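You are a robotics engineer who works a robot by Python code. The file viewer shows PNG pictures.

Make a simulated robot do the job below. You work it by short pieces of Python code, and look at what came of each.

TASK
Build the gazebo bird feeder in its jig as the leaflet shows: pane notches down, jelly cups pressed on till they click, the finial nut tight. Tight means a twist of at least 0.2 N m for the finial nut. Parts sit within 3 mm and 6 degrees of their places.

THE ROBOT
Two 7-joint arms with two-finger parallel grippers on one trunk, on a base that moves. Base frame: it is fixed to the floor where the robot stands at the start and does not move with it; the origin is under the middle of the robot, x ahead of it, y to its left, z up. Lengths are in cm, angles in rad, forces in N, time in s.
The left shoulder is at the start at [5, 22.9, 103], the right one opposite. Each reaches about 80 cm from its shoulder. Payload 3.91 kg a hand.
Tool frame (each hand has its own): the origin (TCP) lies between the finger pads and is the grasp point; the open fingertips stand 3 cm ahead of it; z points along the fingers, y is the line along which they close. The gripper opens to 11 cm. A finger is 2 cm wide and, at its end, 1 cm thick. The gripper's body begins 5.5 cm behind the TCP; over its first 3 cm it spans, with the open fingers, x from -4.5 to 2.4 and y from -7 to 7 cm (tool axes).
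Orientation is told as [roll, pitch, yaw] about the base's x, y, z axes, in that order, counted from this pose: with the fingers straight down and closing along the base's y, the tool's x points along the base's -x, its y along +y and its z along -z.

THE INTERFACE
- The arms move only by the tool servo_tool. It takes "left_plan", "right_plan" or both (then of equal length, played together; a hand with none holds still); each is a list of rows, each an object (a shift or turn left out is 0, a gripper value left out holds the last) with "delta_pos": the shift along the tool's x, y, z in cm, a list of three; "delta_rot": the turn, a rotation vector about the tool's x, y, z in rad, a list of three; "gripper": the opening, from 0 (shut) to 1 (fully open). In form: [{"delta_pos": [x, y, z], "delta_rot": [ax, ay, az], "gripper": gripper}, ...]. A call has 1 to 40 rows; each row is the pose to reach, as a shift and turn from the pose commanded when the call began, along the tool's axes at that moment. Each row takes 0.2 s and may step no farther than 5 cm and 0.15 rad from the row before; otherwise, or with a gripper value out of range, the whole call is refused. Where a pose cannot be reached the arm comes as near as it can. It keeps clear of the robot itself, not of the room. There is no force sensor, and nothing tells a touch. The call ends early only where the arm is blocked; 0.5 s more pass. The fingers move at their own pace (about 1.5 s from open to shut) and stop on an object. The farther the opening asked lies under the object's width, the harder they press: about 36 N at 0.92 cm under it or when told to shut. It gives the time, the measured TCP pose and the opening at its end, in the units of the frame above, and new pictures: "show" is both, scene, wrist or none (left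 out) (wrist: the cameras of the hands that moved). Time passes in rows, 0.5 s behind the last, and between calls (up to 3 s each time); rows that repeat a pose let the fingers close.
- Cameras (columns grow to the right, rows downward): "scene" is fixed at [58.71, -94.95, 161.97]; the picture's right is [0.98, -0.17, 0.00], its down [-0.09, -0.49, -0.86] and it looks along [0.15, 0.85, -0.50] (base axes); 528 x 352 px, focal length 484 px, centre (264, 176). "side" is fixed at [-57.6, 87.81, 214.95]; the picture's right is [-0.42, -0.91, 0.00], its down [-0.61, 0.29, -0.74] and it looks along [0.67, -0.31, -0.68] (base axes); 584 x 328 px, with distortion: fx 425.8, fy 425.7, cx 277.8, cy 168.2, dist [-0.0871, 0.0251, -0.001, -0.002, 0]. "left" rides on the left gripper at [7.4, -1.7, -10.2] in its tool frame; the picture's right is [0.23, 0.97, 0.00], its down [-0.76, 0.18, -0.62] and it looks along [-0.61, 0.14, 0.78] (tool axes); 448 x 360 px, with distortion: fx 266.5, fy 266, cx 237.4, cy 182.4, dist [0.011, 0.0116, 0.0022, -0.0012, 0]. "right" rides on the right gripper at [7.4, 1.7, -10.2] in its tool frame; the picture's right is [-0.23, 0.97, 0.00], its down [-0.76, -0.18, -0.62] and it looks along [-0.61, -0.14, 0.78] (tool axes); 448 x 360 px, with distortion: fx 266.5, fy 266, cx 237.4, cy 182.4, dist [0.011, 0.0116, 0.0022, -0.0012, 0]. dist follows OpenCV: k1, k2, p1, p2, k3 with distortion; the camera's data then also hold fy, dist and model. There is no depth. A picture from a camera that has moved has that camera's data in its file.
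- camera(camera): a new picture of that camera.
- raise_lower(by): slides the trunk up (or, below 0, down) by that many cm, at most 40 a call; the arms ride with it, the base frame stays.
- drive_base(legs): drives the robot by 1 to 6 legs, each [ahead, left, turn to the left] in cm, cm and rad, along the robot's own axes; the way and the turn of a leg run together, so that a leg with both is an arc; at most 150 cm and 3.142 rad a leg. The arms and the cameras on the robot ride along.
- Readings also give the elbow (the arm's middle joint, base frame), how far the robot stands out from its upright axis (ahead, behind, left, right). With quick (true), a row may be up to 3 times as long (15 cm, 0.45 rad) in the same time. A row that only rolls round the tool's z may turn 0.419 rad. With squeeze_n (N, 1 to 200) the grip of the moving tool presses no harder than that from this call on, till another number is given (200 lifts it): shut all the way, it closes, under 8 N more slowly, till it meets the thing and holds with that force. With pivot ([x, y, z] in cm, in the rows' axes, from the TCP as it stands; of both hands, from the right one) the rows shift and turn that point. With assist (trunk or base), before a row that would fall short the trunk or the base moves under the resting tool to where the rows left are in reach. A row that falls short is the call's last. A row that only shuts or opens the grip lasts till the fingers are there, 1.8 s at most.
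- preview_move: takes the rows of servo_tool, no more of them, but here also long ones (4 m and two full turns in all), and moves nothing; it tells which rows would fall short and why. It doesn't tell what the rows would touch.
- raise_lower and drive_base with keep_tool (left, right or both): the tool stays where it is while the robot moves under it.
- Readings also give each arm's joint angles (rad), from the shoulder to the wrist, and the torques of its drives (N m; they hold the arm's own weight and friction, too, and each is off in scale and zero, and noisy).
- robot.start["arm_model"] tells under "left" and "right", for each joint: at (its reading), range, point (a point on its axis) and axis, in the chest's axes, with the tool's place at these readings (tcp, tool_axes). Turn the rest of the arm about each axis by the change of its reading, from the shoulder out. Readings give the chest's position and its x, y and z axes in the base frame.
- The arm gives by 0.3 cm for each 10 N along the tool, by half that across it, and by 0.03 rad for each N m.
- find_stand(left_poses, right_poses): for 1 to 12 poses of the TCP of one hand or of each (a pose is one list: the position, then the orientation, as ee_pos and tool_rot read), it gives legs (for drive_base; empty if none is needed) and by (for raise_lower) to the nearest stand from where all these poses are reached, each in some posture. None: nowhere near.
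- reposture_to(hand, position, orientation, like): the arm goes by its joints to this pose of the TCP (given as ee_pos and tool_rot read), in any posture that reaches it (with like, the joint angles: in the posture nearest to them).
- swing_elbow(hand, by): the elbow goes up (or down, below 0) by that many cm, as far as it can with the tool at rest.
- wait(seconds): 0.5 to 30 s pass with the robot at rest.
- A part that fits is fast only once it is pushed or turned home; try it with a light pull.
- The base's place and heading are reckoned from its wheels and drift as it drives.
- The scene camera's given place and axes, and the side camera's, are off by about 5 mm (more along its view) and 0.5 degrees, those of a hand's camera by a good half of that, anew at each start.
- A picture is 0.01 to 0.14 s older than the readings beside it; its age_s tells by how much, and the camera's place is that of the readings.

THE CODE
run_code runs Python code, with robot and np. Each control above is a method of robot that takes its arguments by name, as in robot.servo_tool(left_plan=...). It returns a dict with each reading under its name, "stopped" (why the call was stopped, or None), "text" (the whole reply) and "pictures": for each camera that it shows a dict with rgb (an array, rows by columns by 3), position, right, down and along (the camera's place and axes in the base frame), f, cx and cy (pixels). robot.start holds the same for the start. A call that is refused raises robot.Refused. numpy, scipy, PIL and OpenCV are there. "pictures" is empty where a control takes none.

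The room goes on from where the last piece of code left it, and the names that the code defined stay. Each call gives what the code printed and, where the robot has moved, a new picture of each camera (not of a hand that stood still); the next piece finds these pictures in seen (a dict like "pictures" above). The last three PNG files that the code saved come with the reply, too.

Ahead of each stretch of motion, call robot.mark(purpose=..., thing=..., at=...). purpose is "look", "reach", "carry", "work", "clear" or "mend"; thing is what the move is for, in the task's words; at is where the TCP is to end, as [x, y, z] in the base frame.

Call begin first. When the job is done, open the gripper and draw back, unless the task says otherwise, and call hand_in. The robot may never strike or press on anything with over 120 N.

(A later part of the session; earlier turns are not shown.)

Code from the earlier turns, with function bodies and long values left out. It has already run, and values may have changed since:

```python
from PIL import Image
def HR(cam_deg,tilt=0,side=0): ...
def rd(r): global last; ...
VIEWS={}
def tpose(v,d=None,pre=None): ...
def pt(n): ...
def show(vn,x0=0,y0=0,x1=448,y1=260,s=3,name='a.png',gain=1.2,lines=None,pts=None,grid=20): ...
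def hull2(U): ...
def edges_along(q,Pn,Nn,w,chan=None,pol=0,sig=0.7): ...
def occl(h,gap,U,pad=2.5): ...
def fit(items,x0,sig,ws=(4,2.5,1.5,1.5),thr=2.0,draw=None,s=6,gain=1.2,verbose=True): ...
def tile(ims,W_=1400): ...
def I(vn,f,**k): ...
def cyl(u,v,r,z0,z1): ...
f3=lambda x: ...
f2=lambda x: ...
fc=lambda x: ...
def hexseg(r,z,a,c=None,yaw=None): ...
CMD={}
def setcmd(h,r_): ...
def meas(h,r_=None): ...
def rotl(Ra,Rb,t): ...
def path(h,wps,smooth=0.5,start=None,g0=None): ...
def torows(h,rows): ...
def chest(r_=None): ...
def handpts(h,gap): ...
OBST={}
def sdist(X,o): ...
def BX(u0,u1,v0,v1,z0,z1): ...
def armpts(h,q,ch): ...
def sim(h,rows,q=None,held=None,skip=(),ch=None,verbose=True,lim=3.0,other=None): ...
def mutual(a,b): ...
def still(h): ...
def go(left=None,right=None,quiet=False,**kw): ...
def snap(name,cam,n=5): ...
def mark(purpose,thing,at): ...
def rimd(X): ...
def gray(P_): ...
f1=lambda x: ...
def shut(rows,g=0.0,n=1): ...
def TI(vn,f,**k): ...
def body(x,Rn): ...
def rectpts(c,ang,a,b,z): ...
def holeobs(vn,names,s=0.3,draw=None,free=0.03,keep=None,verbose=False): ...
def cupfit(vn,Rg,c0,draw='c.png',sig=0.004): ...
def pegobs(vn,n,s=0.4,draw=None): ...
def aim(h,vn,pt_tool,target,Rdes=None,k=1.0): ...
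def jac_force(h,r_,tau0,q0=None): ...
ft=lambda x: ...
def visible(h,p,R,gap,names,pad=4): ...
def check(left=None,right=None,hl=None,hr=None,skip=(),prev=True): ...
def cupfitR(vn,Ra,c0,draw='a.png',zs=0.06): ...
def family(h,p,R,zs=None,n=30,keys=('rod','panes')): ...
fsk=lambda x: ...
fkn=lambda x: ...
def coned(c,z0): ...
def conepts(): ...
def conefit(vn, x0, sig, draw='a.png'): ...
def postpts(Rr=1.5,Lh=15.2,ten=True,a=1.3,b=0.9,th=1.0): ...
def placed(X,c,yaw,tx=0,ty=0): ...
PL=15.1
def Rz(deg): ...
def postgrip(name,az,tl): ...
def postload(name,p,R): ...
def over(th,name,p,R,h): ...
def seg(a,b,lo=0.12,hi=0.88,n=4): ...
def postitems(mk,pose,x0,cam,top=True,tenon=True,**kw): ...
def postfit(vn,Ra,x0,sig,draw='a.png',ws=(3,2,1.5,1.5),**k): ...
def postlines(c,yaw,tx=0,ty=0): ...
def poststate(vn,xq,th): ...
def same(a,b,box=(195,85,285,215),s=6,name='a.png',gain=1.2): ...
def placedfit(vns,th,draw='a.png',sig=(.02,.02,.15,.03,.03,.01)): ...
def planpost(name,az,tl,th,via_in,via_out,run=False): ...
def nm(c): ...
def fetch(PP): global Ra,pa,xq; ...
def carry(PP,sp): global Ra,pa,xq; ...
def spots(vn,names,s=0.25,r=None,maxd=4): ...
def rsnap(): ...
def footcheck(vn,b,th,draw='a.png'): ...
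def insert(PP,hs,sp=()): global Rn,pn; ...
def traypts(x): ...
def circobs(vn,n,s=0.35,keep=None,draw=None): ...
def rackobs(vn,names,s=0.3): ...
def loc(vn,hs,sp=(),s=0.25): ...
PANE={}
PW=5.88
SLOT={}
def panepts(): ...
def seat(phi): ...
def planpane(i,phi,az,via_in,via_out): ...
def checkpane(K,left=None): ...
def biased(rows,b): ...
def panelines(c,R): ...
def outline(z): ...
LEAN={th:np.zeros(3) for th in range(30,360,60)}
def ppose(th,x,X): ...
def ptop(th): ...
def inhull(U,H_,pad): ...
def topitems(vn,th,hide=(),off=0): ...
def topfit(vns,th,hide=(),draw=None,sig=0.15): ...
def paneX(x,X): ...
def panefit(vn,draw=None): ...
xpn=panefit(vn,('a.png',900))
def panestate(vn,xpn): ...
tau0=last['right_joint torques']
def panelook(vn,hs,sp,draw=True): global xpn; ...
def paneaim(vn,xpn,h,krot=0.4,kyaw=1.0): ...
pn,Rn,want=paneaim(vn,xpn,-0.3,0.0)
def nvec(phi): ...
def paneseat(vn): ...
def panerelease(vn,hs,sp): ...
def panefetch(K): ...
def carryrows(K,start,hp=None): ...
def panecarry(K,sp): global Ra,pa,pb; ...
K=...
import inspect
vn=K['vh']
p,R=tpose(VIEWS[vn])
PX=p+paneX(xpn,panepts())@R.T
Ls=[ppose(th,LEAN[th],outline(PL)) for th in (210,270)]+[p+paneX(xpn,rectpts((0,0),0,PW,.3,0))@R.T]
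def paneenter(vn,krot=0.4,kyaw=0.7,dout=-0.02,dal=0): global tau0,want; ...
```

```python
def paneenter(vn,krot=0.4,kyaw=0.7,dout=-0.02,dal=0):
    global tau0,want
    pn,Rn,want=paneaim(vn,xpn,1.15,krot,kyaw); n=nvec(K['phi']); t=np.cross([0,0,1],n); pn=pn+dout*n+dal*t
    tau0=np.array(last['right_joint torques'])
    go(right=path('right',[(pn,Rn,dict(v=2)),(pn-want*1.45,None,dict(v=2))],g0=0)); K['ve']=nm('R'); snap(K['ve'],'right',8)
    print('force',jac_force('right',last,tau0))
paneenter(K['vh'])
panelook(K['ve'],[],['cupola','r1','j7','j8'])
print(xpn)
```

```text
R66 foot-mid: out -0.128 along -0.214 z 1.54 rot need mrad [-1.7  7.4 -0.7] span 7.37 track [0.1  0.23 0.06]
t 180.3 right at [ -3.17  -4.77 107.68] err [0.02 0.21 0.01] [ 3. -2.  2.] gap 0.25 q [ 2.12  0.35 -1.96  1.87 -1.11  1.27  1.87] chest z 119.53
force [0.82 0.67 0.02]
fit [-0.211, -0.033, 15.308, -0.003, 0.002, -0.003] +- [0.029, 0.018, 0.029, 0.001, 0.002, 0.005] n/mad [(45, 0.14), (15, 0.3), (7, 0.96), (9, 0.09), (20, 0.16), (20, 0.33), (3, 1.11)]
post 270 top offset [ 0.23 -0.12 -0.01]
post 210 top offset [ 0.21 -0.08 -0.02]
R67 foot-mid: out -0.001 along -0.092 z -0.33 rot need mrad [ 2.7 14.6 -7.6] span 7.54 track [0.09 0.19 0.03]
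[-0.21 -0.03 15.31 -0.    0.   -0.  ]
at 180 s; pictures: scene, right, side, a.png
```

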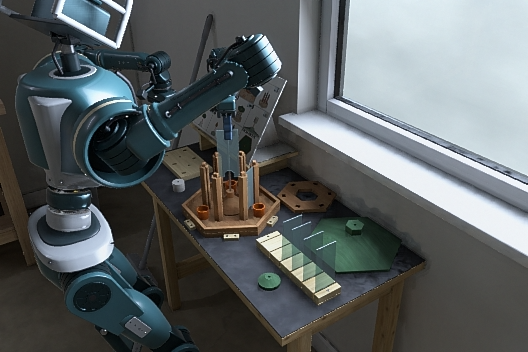

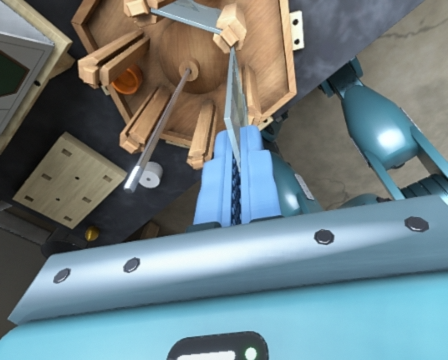

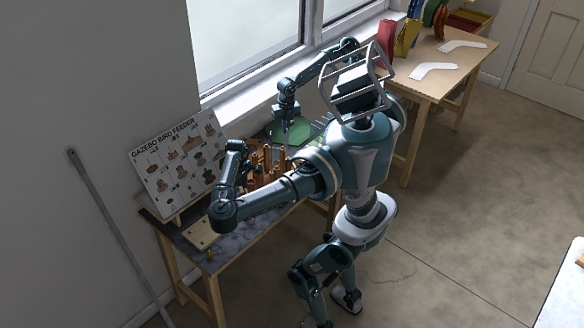

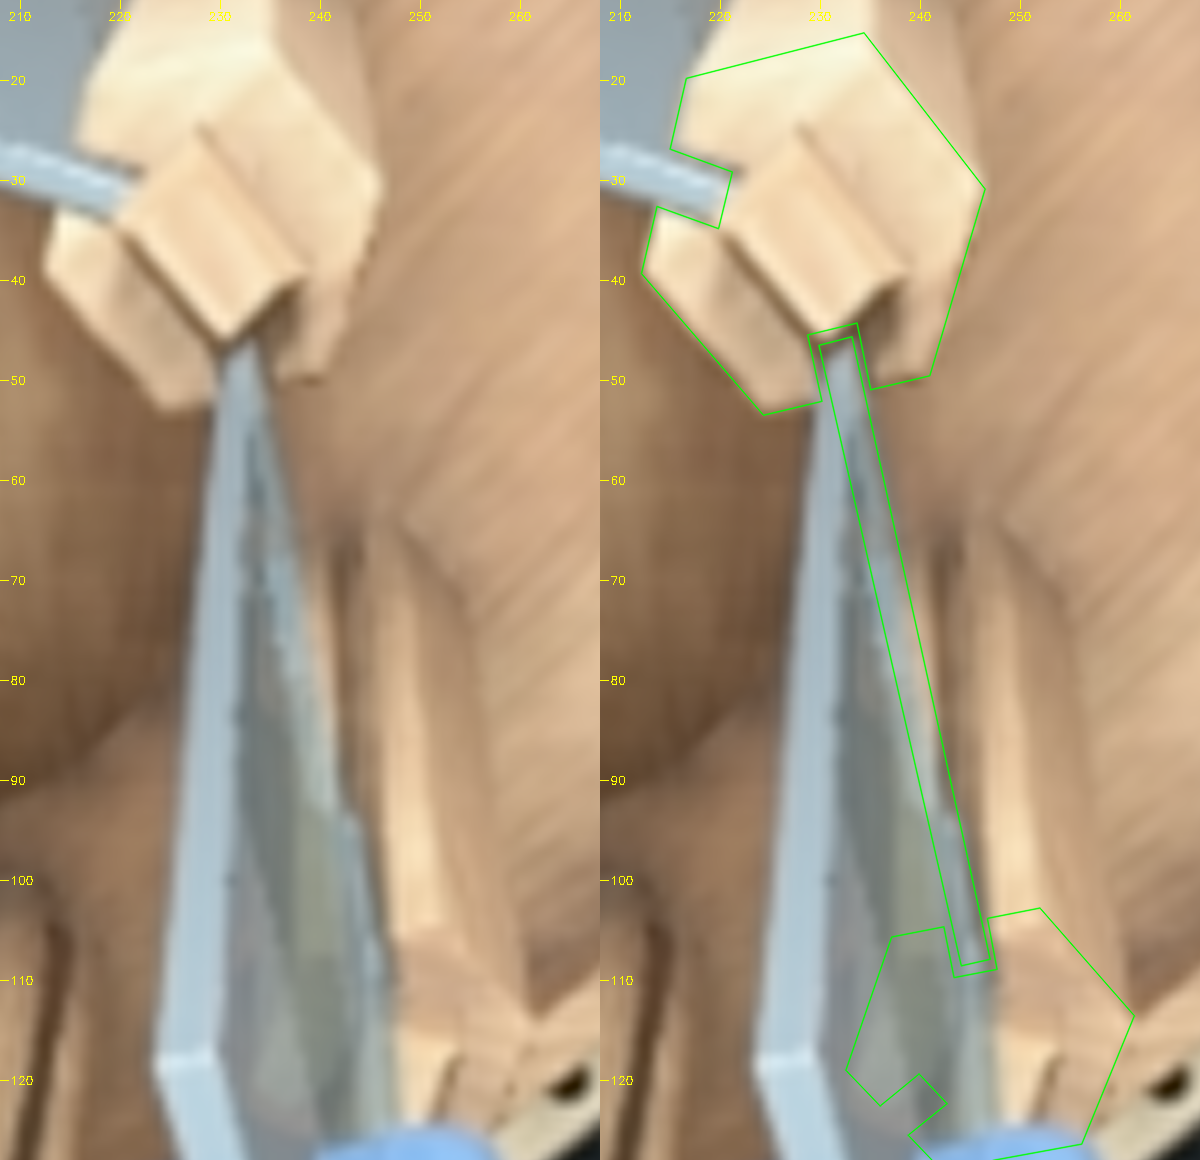

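```python
def panedown(vn):
    pf=paneseat(vn); print(pf,CMD['right'][0])
    go(right=path('right',[(pf+[0,0,0.6],None,dict(v=7)),(pf-[0,0,0.2],None,dict(v=2))],g0=0)); K['vs']=nm('R'); snap(K['vs'],'right',6)
    print('force',jac_force('right',last,tau0))
    al=['c60','c180','c300','knob','k1','k2','cap','cupola','sh1','r1']+['j%d'%i for i in range(1,9)]+['g%d'%a for a in range(30,360,60)]
    vis=visible('right',*tpose(VIEWS[K['vs']]),0.3,al); print(vis); p,R=tpose(VIEWS[K['vs']]); print('foot - seat',p+R@np.array(xpn[:3])-seat(K['phi'])); show(K['vs'],name='b.png',pts=[pt(n) for n in vis])
panedown(K['ve'])
```

```text
[-3.33 -4.92 92.9 ] [ -3.19  -4.97 107.67]
t 183.6 right at [-3.25 -4.79 92.9 ] err [0.09 0.13 0.2 ] [ 3. -2.  2.] gap 0.25 q [ 1.87  0.25 -2.16  1.86 -1.4   1.01  2.  ] chest z 119.75
force [-1.75 -2.62 -5.22]
{'c60': [68, 128], 'knob': [159, 122], 'r1': [26, 238], 'j1': [53, 132], 'j2': [37, 112], 'j7': [322, 71], 'j8': [321, 44]}
foot - seat [-0.09 -0.05 -0.01]
at 184 s; pictures: scene, right, side, b.png
```

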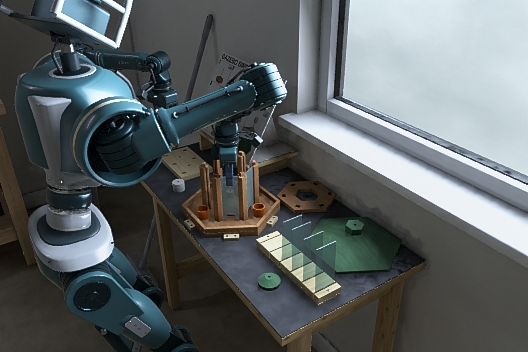

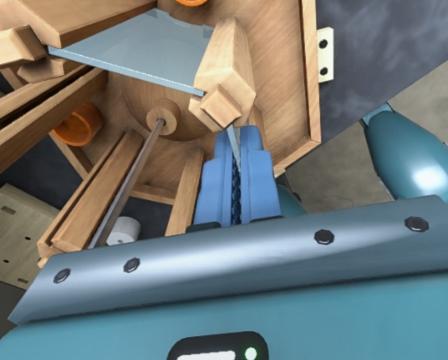

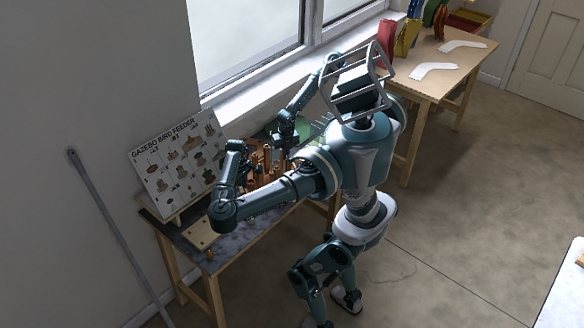

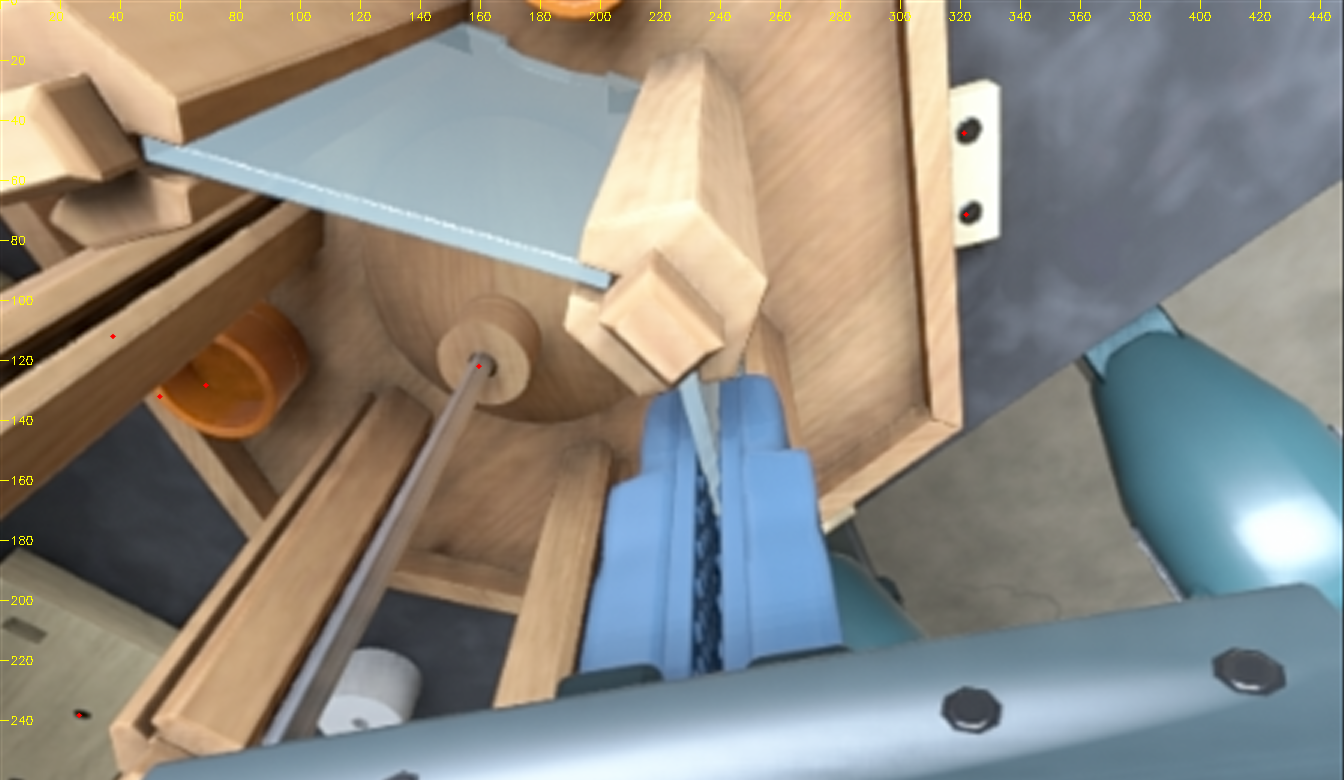

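```python
panerelease(K['vs'],[],['r1','j7','j8'])
for r in K['r1']: print(np.round(r[0],1),np.round(r[2]*11,1))
print(OBST.keys())
```

```text
foot - seat [-0.03  0.07  0.  ]
[ 3.1 -4.8 93.3] 1.8
[ 3.1 -4.8 94.7] 1.8
[ 3.1 -4.9 96.9] 1.8
[ 3.  -6.3 98.7] 1.8
[  2.8  -9.1 100. ] 1.8
[  2.4 -12.8 100.4] 1.9
[  1.8 -16.6 100. ] 2.0
[  1.1 -20.3  99. ] 2.2
[  0.5 -23.3  97.8] 2.3
[  0.2 -24.8  96.3] 2.4
[  0.2 -25.1  94.4] 2.4
[  0.2 -25.2  92.8] 2.4
[  0.2 -25.2  92. ] 2.4
[  0.2 -25.3  91.7] 2.4
dict_keys(['rod', 'tray', 'table', 'wall', 'sill', 'shelf', 'leaflet', 'cupola', 'finial', 'prack', 'krack', 'cap', 'roof', 'roof2', 'ring', 'cupA', 'cupB', 'cupC', 'cone', 'cone2', 'P330', 'P270', 'P30', 'P90', 'P210', 'P150', 'k2', 'k3', 'k4', 'k5', 'K300', 'K240'])
at 184 s; pictures: scene, right, side
```

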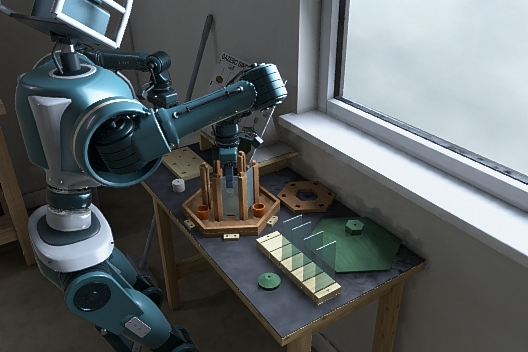

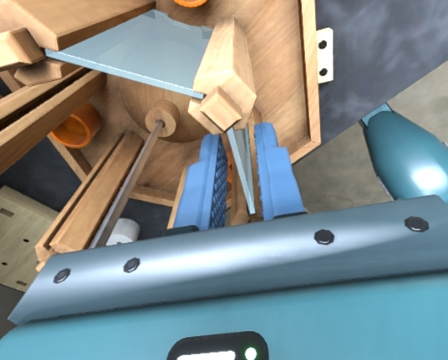

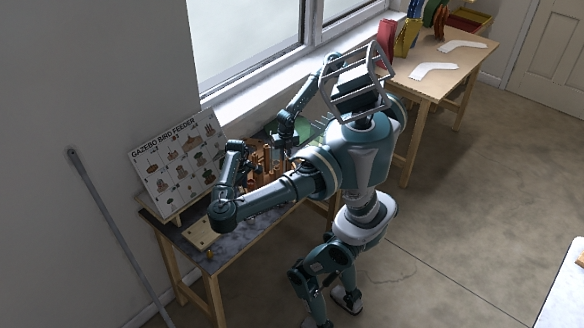

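```python
pc=CMD['right'][0]
K=planpane(2,0,90,[(pc+[0,0,6],None,dict(v=12)),((-3,-14,101),HR(-20,0))],lambda hp,Rh:[((3,-22,108),HR(25,0)),((6.5,-8,111.5),HR(75,0)),(hp+[0.2,-2,2.2],Rh)])
checkpane(K)
```

```text
right 15 rows; ik err 0.01@0 margin(joint,row) (0.28, 3, 13) q [ 1.89  0.97 -2.28  1.89 -1.53  1.09  0.85] elbow [-19. -49. 124.] 
   near: {'rod/hand': (1.3, 1), 'P270/hand': (1.1, 2), 'P210/hand': (1.6, 1), 'K300/hand': (2.8, 0), 'K240/hand': (0.5, 1), 'k2/hand': (0.5, 13), 'k3/hand': (1.5, 14)}
   arms apart (22.4, 1)
   preview every row is in reach
right 21 rows; ik err 0.01@1 margin(joint,row) (0.32, 3, 3) q [ 1.94  0.11 -1.82  1.31 -1.17  1.48 -0.43] elbow [ -8. -25. 130.] 
   near: {'k3/hand': (2.5, 0), 'P330/load': (0.5, 20), 'P30/load': (0.5, 20), 'K300/load': (2.2, 20)}
   arms apart (17.3, 20)
right 7 rows; ik err 0.01@0 margin(joint,row) (0.47, 2, 5) q [ 1.67  0.07 -1.98  1.32 -1.36  1.21 -0.39] elbow [ -6. -24. 122.] 
   near: {'rod/hand': (0.9, 6)}
   arms apart (16.0, 3)
at 184 s; pictures: scene, side
```

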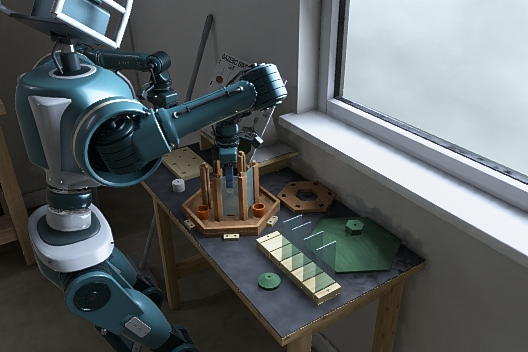

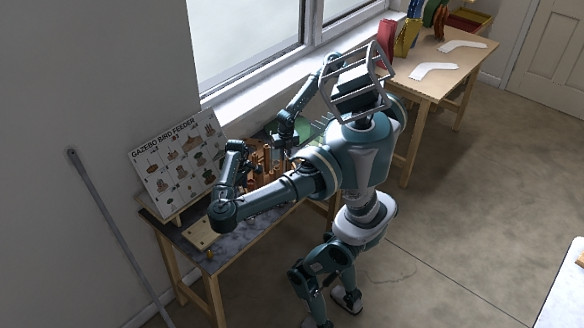

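```python
panefetch(K)
```

```text
t 188.2 right at [  0.22 -29.98  91.8 ] err [ 0.07  0.16 -0.01] [ 1.  2. -2.] gap 2.34 q [ 1.8   1.01 -2.15  1.88 -1.57  1.17  0.84] chest z 119.72
gap 0.2
at 190 s; pictures: scene, right, side, c.png
```

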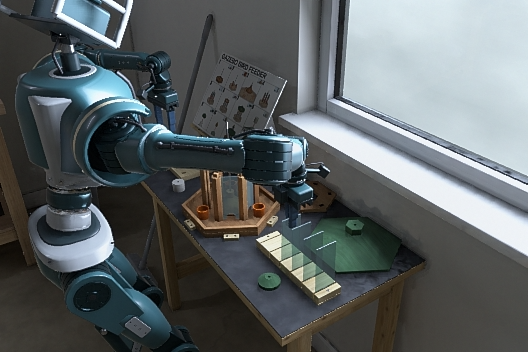

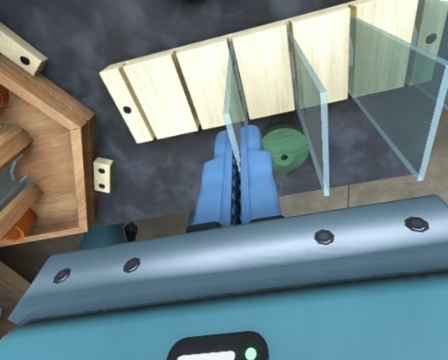

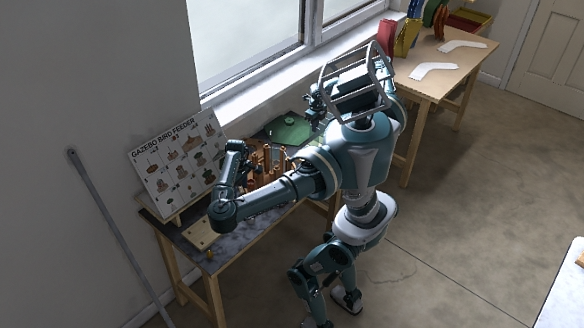

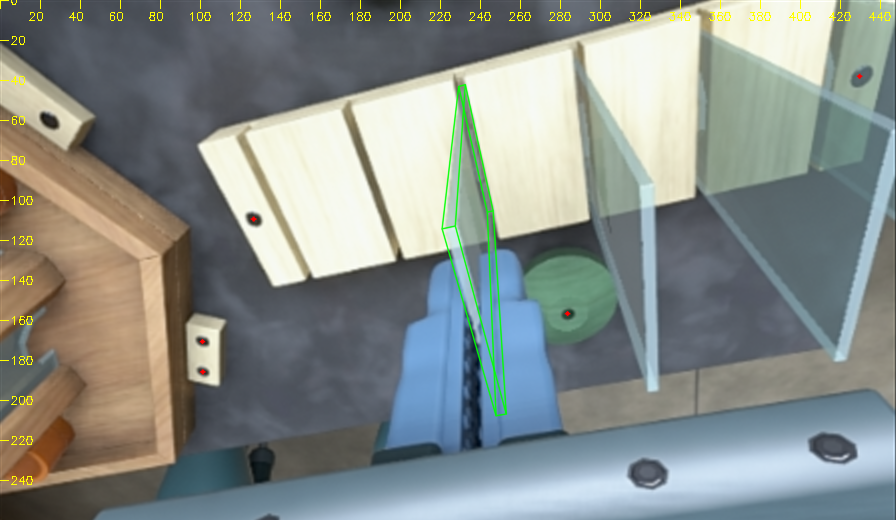

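```python
print([np.round(PANE[i]-SLOT[i],2) for i in range(6)])
panecarry(K,['k1','cap','j7','j8'])
```

```text
Traceback (most recent call last):
  File "code102", line 1, in <module>
    print([np.round(PANE[i]-SLOT[i],2) for i in range(6)])
                    ~~~~~~~^~~~~~~~
ValueError: operands could not be broadcast together with shapes (6,) (3,)
at 190 s; pictures: none, as the robot has not moved
```

```python
print([round(PANE[i][1]-SLOT[i][1],2) for i in range(6)])
panecarry(K,['k1','cap','j7','j8'])
```

```text
[np.float64(0.54), np.float64(0.53), np.float64(-0.53), np.float64(0.51), np.float64(0.48), np.float64(0.5)]
track [-0.04  0.07  0.05] foot in hand [ 0.06 -0.01 15.33] up [   -1.29    -1.33 -1000.  ]
t 194.5 right at [  6.2    0.78 109.45] err [-0.08 -0.03 -0.08] [-3. -4. -1.] gap 0.2 q [ 1.88  0.12 -1.73  1.32 -1.24  1.54 -0.41] chest z 119.56
{'c180': [126, 72], 'c300': [241, 106], 'knob': [189, 61], 'j3': [293, 15], 'j4': [294, 35], 'j6': [264, 112], 'j7': [172, 131], 'j8': [186, 135], 'g30': [411, 36], 'g90': [363, 19], 'g150': [315, 60], 'g210': [317, 108], 'g270': [357, 120], 'g330': [402, 91]}
at 194 s; pictures: scene, right, side, b.png
```

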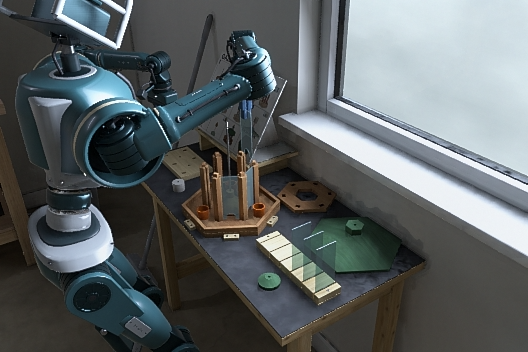

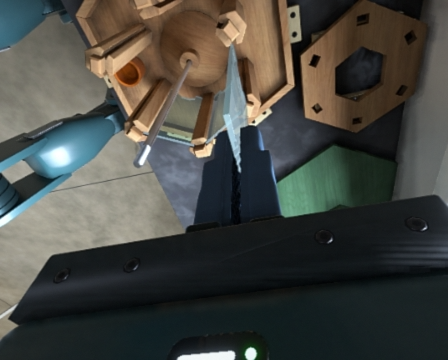

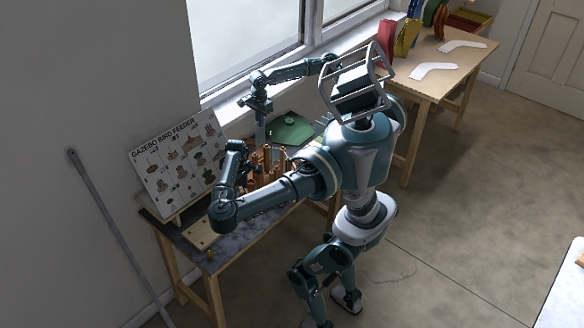

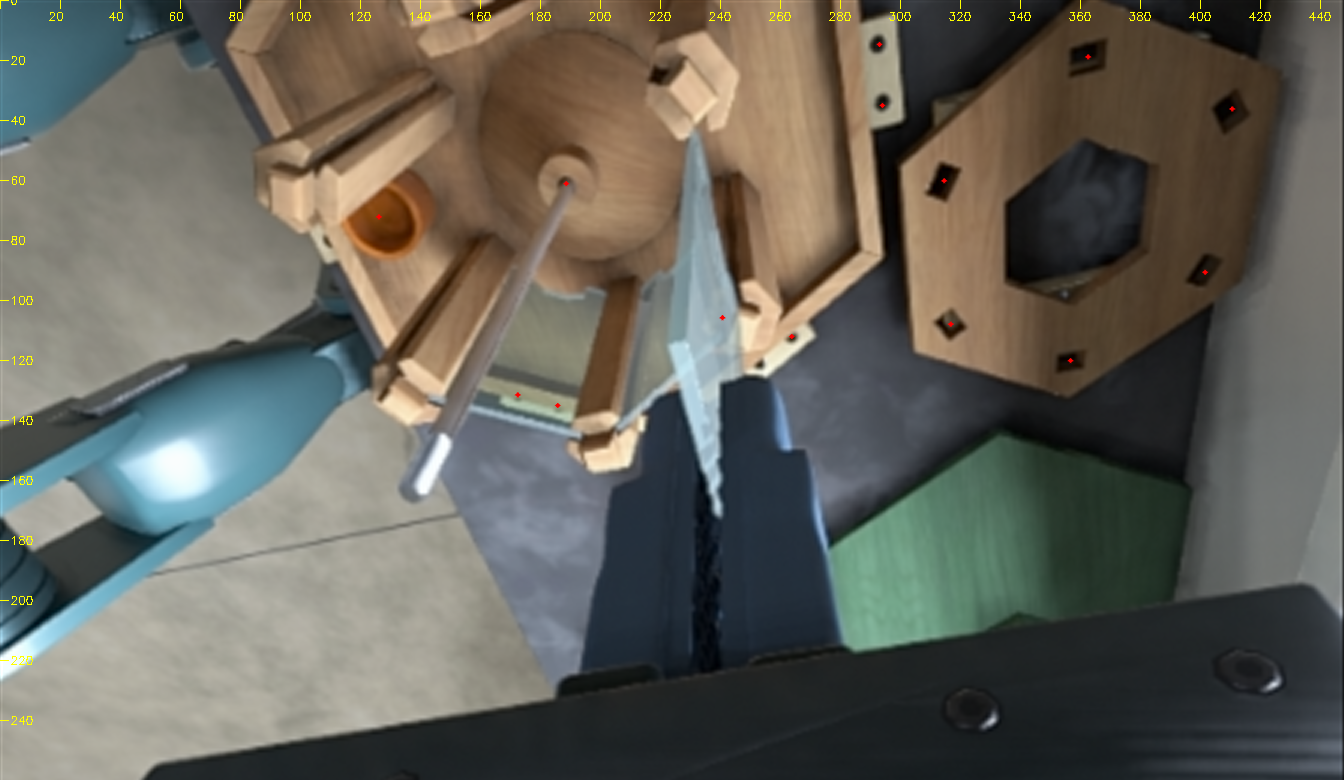

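```python
panelook(K['vh'],['g30','g90','g150','g210','g270','g330'],['j3','j4'])
panelook(K['vh'],[],[])
print(xpn)
```

```text
fit [0.038, -0.034, 15.324, -0.003, -0.001, -0.0] +- [0.026, 0.012, 0.029, 0.001, 0.002, 0.004] n/mad [(44, 0.14), (15, 0.12), (12, 0.09), (11, 0.15), (21, 0.12), (19, 0.14), (3, 0.04)]
post 30 top offset [ 0.03 -0.11  0.  ]
post 330 top offset [-0.    0.01 -0.  ]
R70 foot-mid: out -0.113 along -0.075 z 1.44 rot need mrad [ 4.1  1.6 -3.7] span 7.39 track [-0.02  0.04 -0.05]
Traceback (most recent call last):
  File "code104", line 2, in <module>
    panelook(K['vh'],[],[])
    ~~~~~~~~^^^^^^^^^^^^^^^
  File "code86", line 11, in panelook
    loc(vn,hs,sp); xpn=panefit(vn); p,R=tpose(VIEWS[vn]); PX=p+paneX(xpn,panepts())@R.T; ths=((K['phi']+30)%360,(K['phi']-30)%360)
    ~~~^^^^^^^^^^
  File "code76", line 4, in loc
    v=VIEWS[vn]; vis=visible(v['cam'],*tpose(v),v['gap'],list(hs)+list(sp),5)
                     ~~~~~~~^^^^^^^^^^^^^^^^^^^^^^^^^^^^^^^^^^^^^^^^^^^^^^^^^
  File "code34", line 3, in visible
    q=tcam(h); X=(np.array([pt(n) for n in names])-p)@R; U=proj(q,X); ok=(~occl(h,gap,U,pad))&(U[:,0]>8)&(U[:,0]<440)&(U[:,1]>8)&((X-q['position'])@q['along']>0)
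                  ~~~~~~~~~~~~~~~~~~~~~~~~~~~~~~~~^~
ValueError: operands could not be broadcast together with shapes (0,) (3,)
at 194 s; pictures: a.png
```

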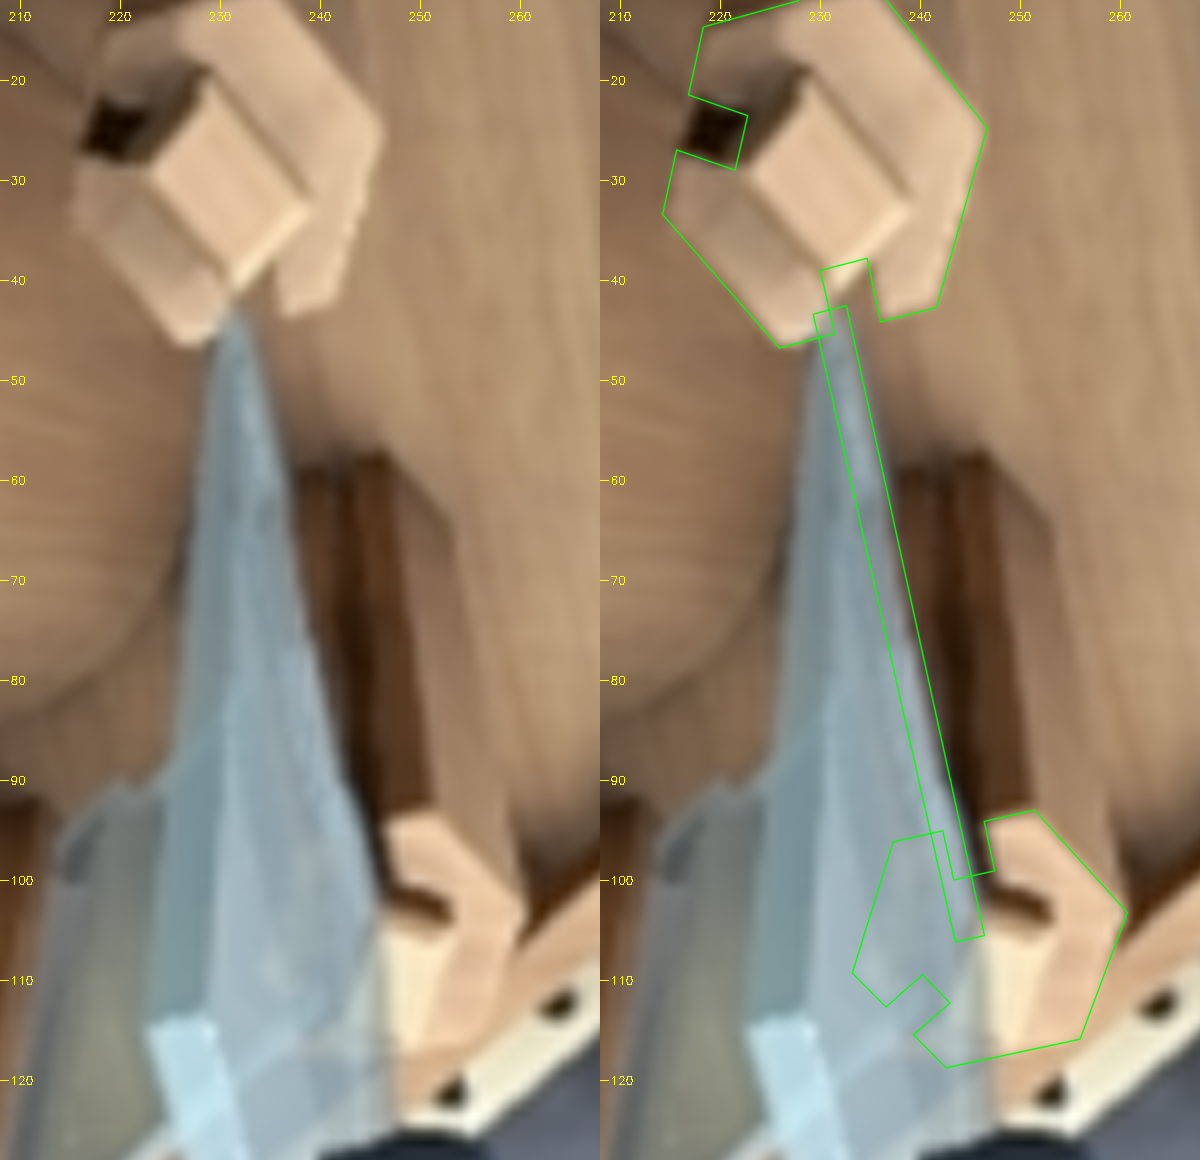

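```python
paneenter(K['vh'])
panelook(K['ve'],['g30','g90','g150','g210','g270','g330'],['j3','j4'])
print(xpn)
```

```text
R70 foot-mid: out -0.113 along -0.075 z 1.44 rot need mrad [ 4.1  1.6 -3.7] span 7.39 track [-0.02  0.04 -0.05]
t 196.4 right at [  6.42   0.96 107.71] err [ 0.04  0.1  -0.09] [-5. -5.  2.] gap 0.2 q [ 1.86  0.12 -1.76  1.33 -1.26  1.5  -0.4 ] chest z 119.71
force [-0.35 -0.02  0.23]
fit [0.036, -0.038, 15.325, -0.002, -0.001, 0.004] +- [0.027, 0.015, 0.029, 0.001, 0.002, 0.004] n/mad [(44, 0.13), (15, 0.43), (12, 0.16), (10, 0.25), (21, 0.1), (19, 0.12), (3, 0.05)]
post 30 top offset [ 0.01  0.04 -0.  ]
post 330 top offset [ 0.   -0.07 -0.  ]
R71 foot-mid: out -0.005 along -0.012 z -0.33 rot need mrad [2.1 1.7 4.1] span 7.61 track [-0.02  0.09 -0.07]
[ 0.04 -0.04 15.33 -0.   -0.    0.  ]
at 196 s; pictures: scene, right, side, a.png
```

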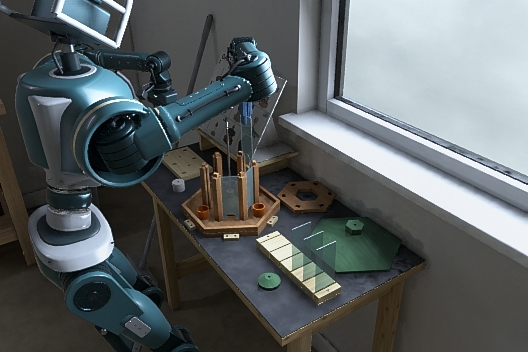

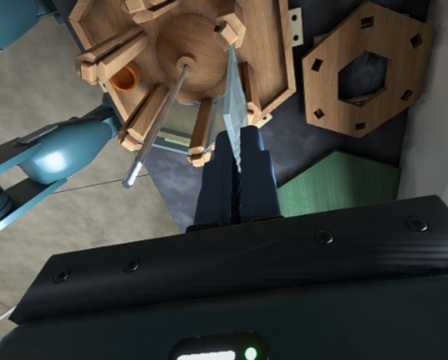

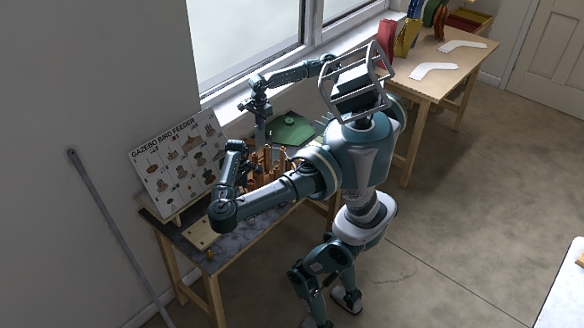

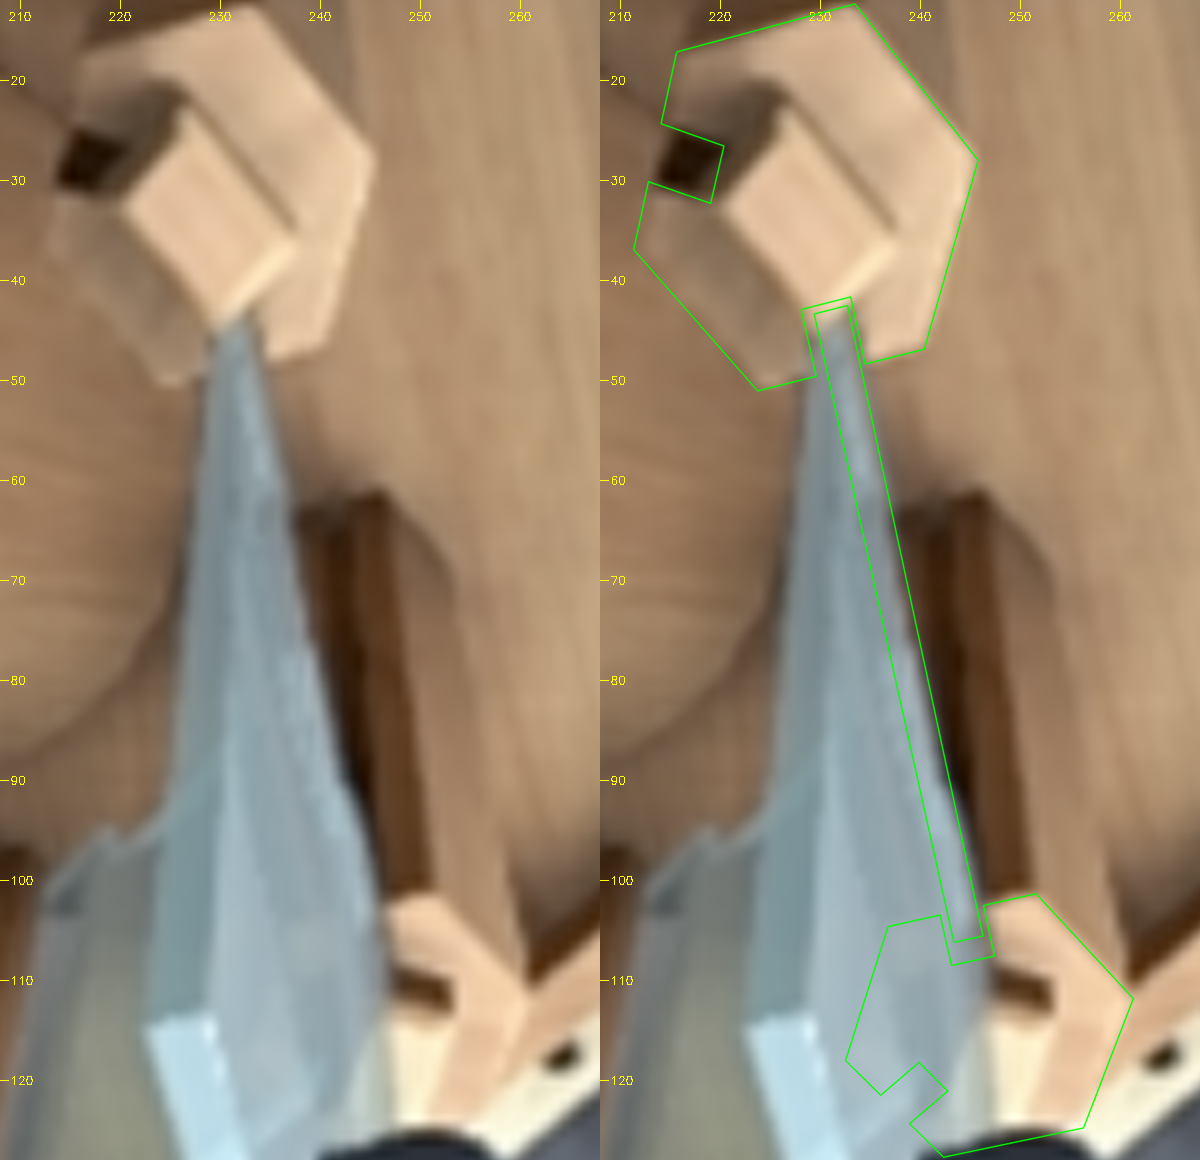

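```python
panedown(K['ve'])
```

```text
[ 6.38  0.89 93.03] [  6.38   0.86 107.8 ]
t 199.5 right at [ 6.45  1.09 92.93] err [0.07 0.2  0.1 ] [-3. -6. -1.] gap 0.2 q [ 1.62  0.09 -1.9   1.32 -1.44  1.27 -0.37] chest z 119.72
force [-1.1   3.19 -4.57]
{'c180': [68, 128], 'knob': [158, 119], 'j3': [321, 41], 'j4': [322, 69], 'j7': [148, 193], 'j8': [166, 197], 'g90': [432, 49], 'g150': [351, 107], 'g210': [349, 167], 'g270': [404, 182]}
foot - seat [ 0.09  0.03 -0.  ]
at 200 s; pictures: scene, right, side, b.png
```

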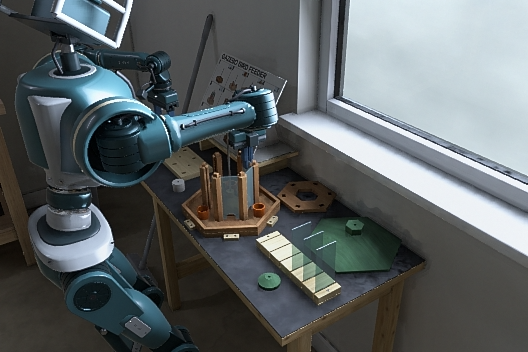

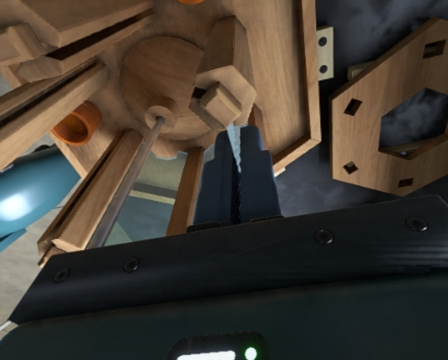

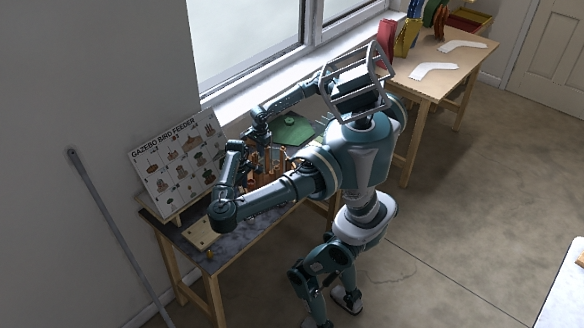

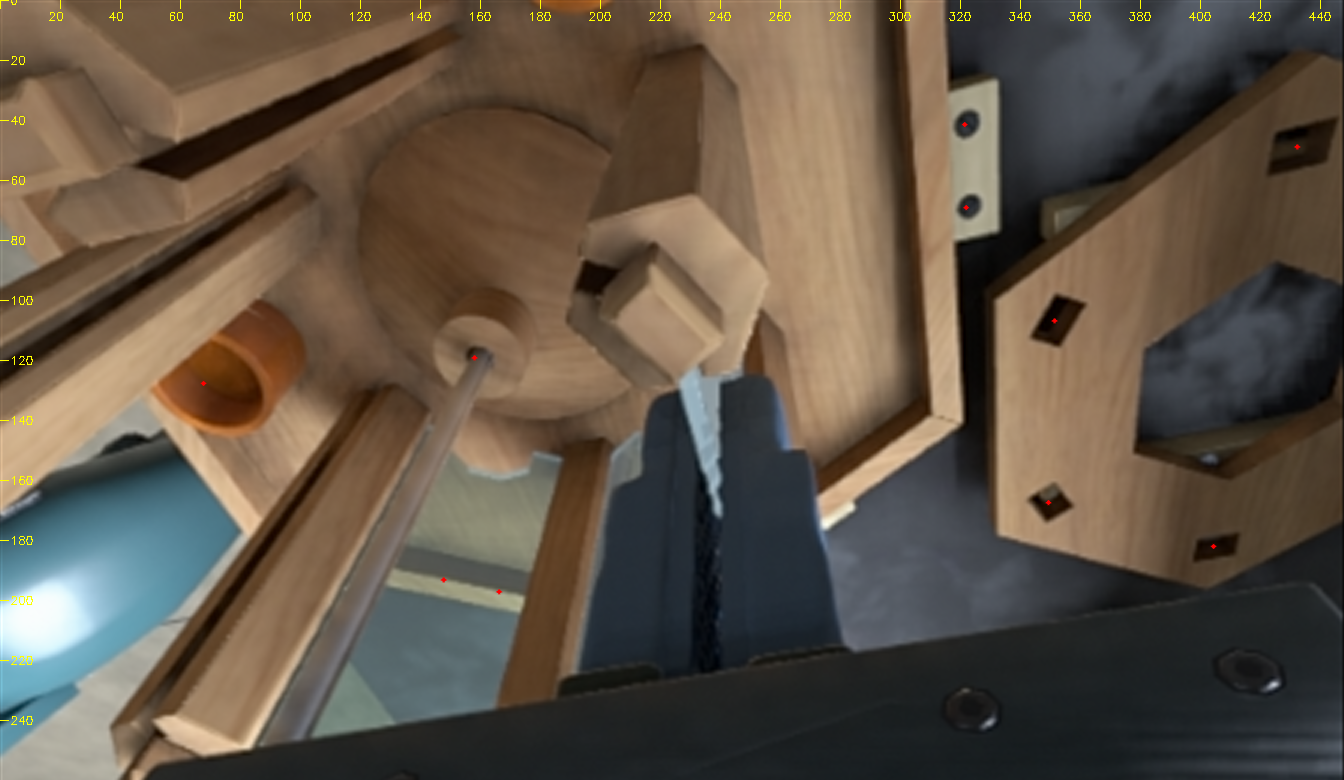

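```python
panerelease(K['vs'],['g150'],['j3','j4'])
pc=CMD['right'][0]
K=planpane(3,180,90,[(pc+[0,0,6],None,dict(v=12)),((6.8,-9,101),HR(85,0)),((3,-25,100.5),HR(25,0))],lambda hp,Rh:[((-3,-27,108),HR(25,0)),((-7,-9,111.5),HR(75,0)),(hp+[-0.2,-2,2.2],Rh)])
checkpane(K)
```

```text
foot - seat [ 0.01  0.03 -0.03]
right 22 rows; ik err 0.00@0 margin(joint,row) (0.46, 3, 20) q [ 1.76  1.13 -2.11  1.85 -1.59  1.2   0.69] elbow [-23. -51. 122.] 
   near: {'rod/hand': (0.9, 1), 'P330/hand': (1.2, 2), 'P30/hand': (1.5, 0), 'K300/hand': (2.9, 0), 'K0/hand': (0.7, 0), 'k3/hand': (0.5, 21), 'k4/hand': (1.5, 21)}
   arms apart (16.1, 0)
   preview every row is in reach
right 21 rows; ik err 0.01@1 margin(joint,row) (0.42, 4, 10) q [ 1.97  0.22 -1.69  1.83 -1.2   1.45 -0.01] elbow [ -9. -29. 131.] 
   near: {'k4/hand': (2.6, 0), 'P210/load': (0.5, 20), 'P150/load': (0.5, 20), 'K240/load': (2.2, 20)}
   arms apart (12.2, 20)
right 7 rows; ik err 0.01@0 margin(joint,row) (0.56, 2, 6) q [ 1.7   0.16 -1.95  1.84 -1.54  1.19  0.08] elbow [ -7. -27. 123.] 
   near: {'rod/hand': (0.9, 3)}
   arms apart (11.2, 4)
at 200 s; pictures: scene, right, side
```

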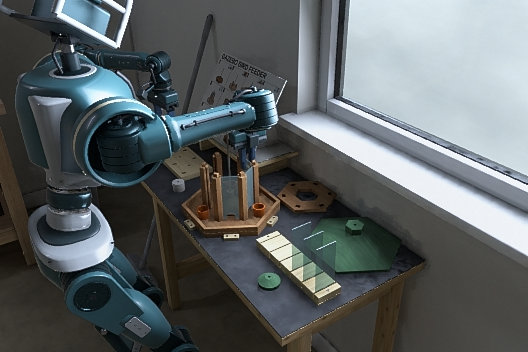

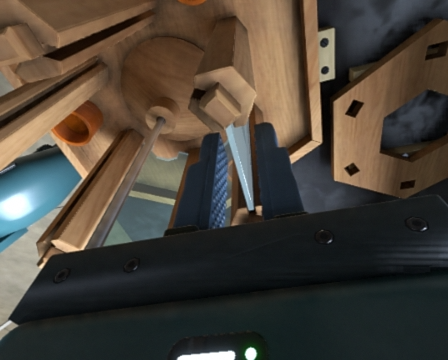

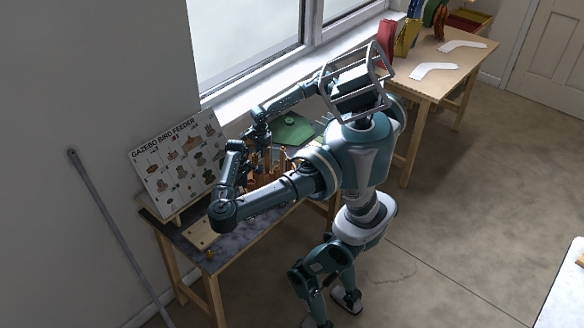

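```python
panefetch(K)
```

```text
t 204.9 right at [ -0.01 -34.83  91.74] err [-0.13  0.09 -0.07] [-2.  2.  1.] gap 2.41 q [ 1.81  1.12 -2.16  1.85 -1.57  1.19  0.7 ] chest z 119.51
gap 0.23
at 207 s; pictures: scene, right, side, c.png
```

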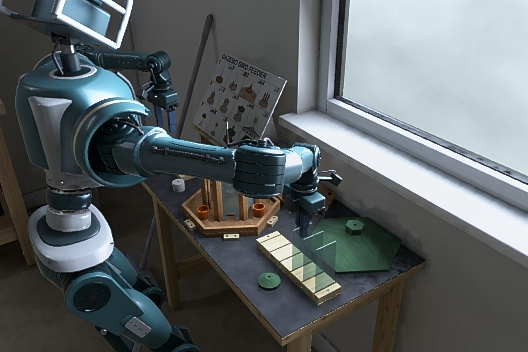

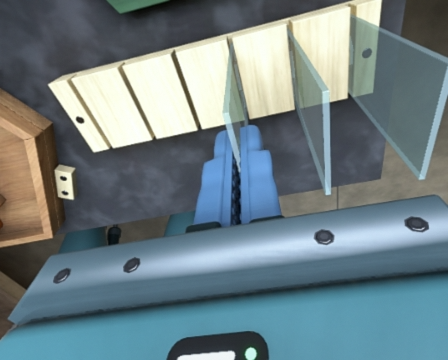

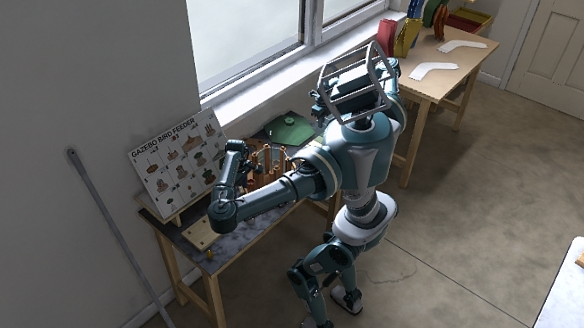

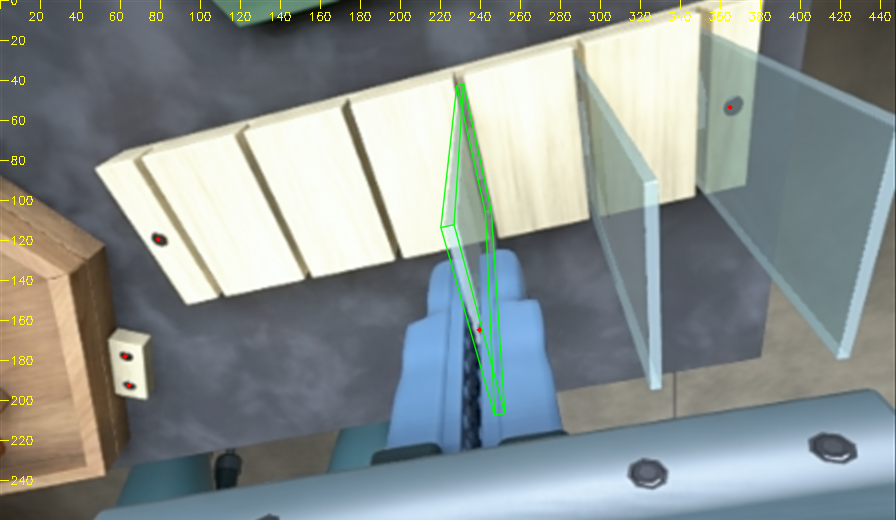

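```python
panecarry(K,['k1','j7','j8'])
```

```text
track [-0.07  0.05  0.04] foot in hand [ 0.09 -0.09 15.32] up [   -1.44     2.68 -1000.  ]
t 210.9 right at [ -6.62   0.92 109.42] err [ 0.1   0.06 -0.11] [ 0.  2. -1.] gap 0.23 q [ 1.99  0.22 -1.7   1.84 -1.19  1.44 -0.01] chest z 119.72
{'c180': [215, 51], 'c300': [327, 87], 'knob': [291, 36], 'k1': [301, 152], 'j4': [392, 9], 'j5': [330, 105], 'j6': [343, 96], 'j7': [244, 117], 'g150': [411, 38], 'g210': [403, 91]}
at 211 s; pictures: scene, right, side, b.png
```

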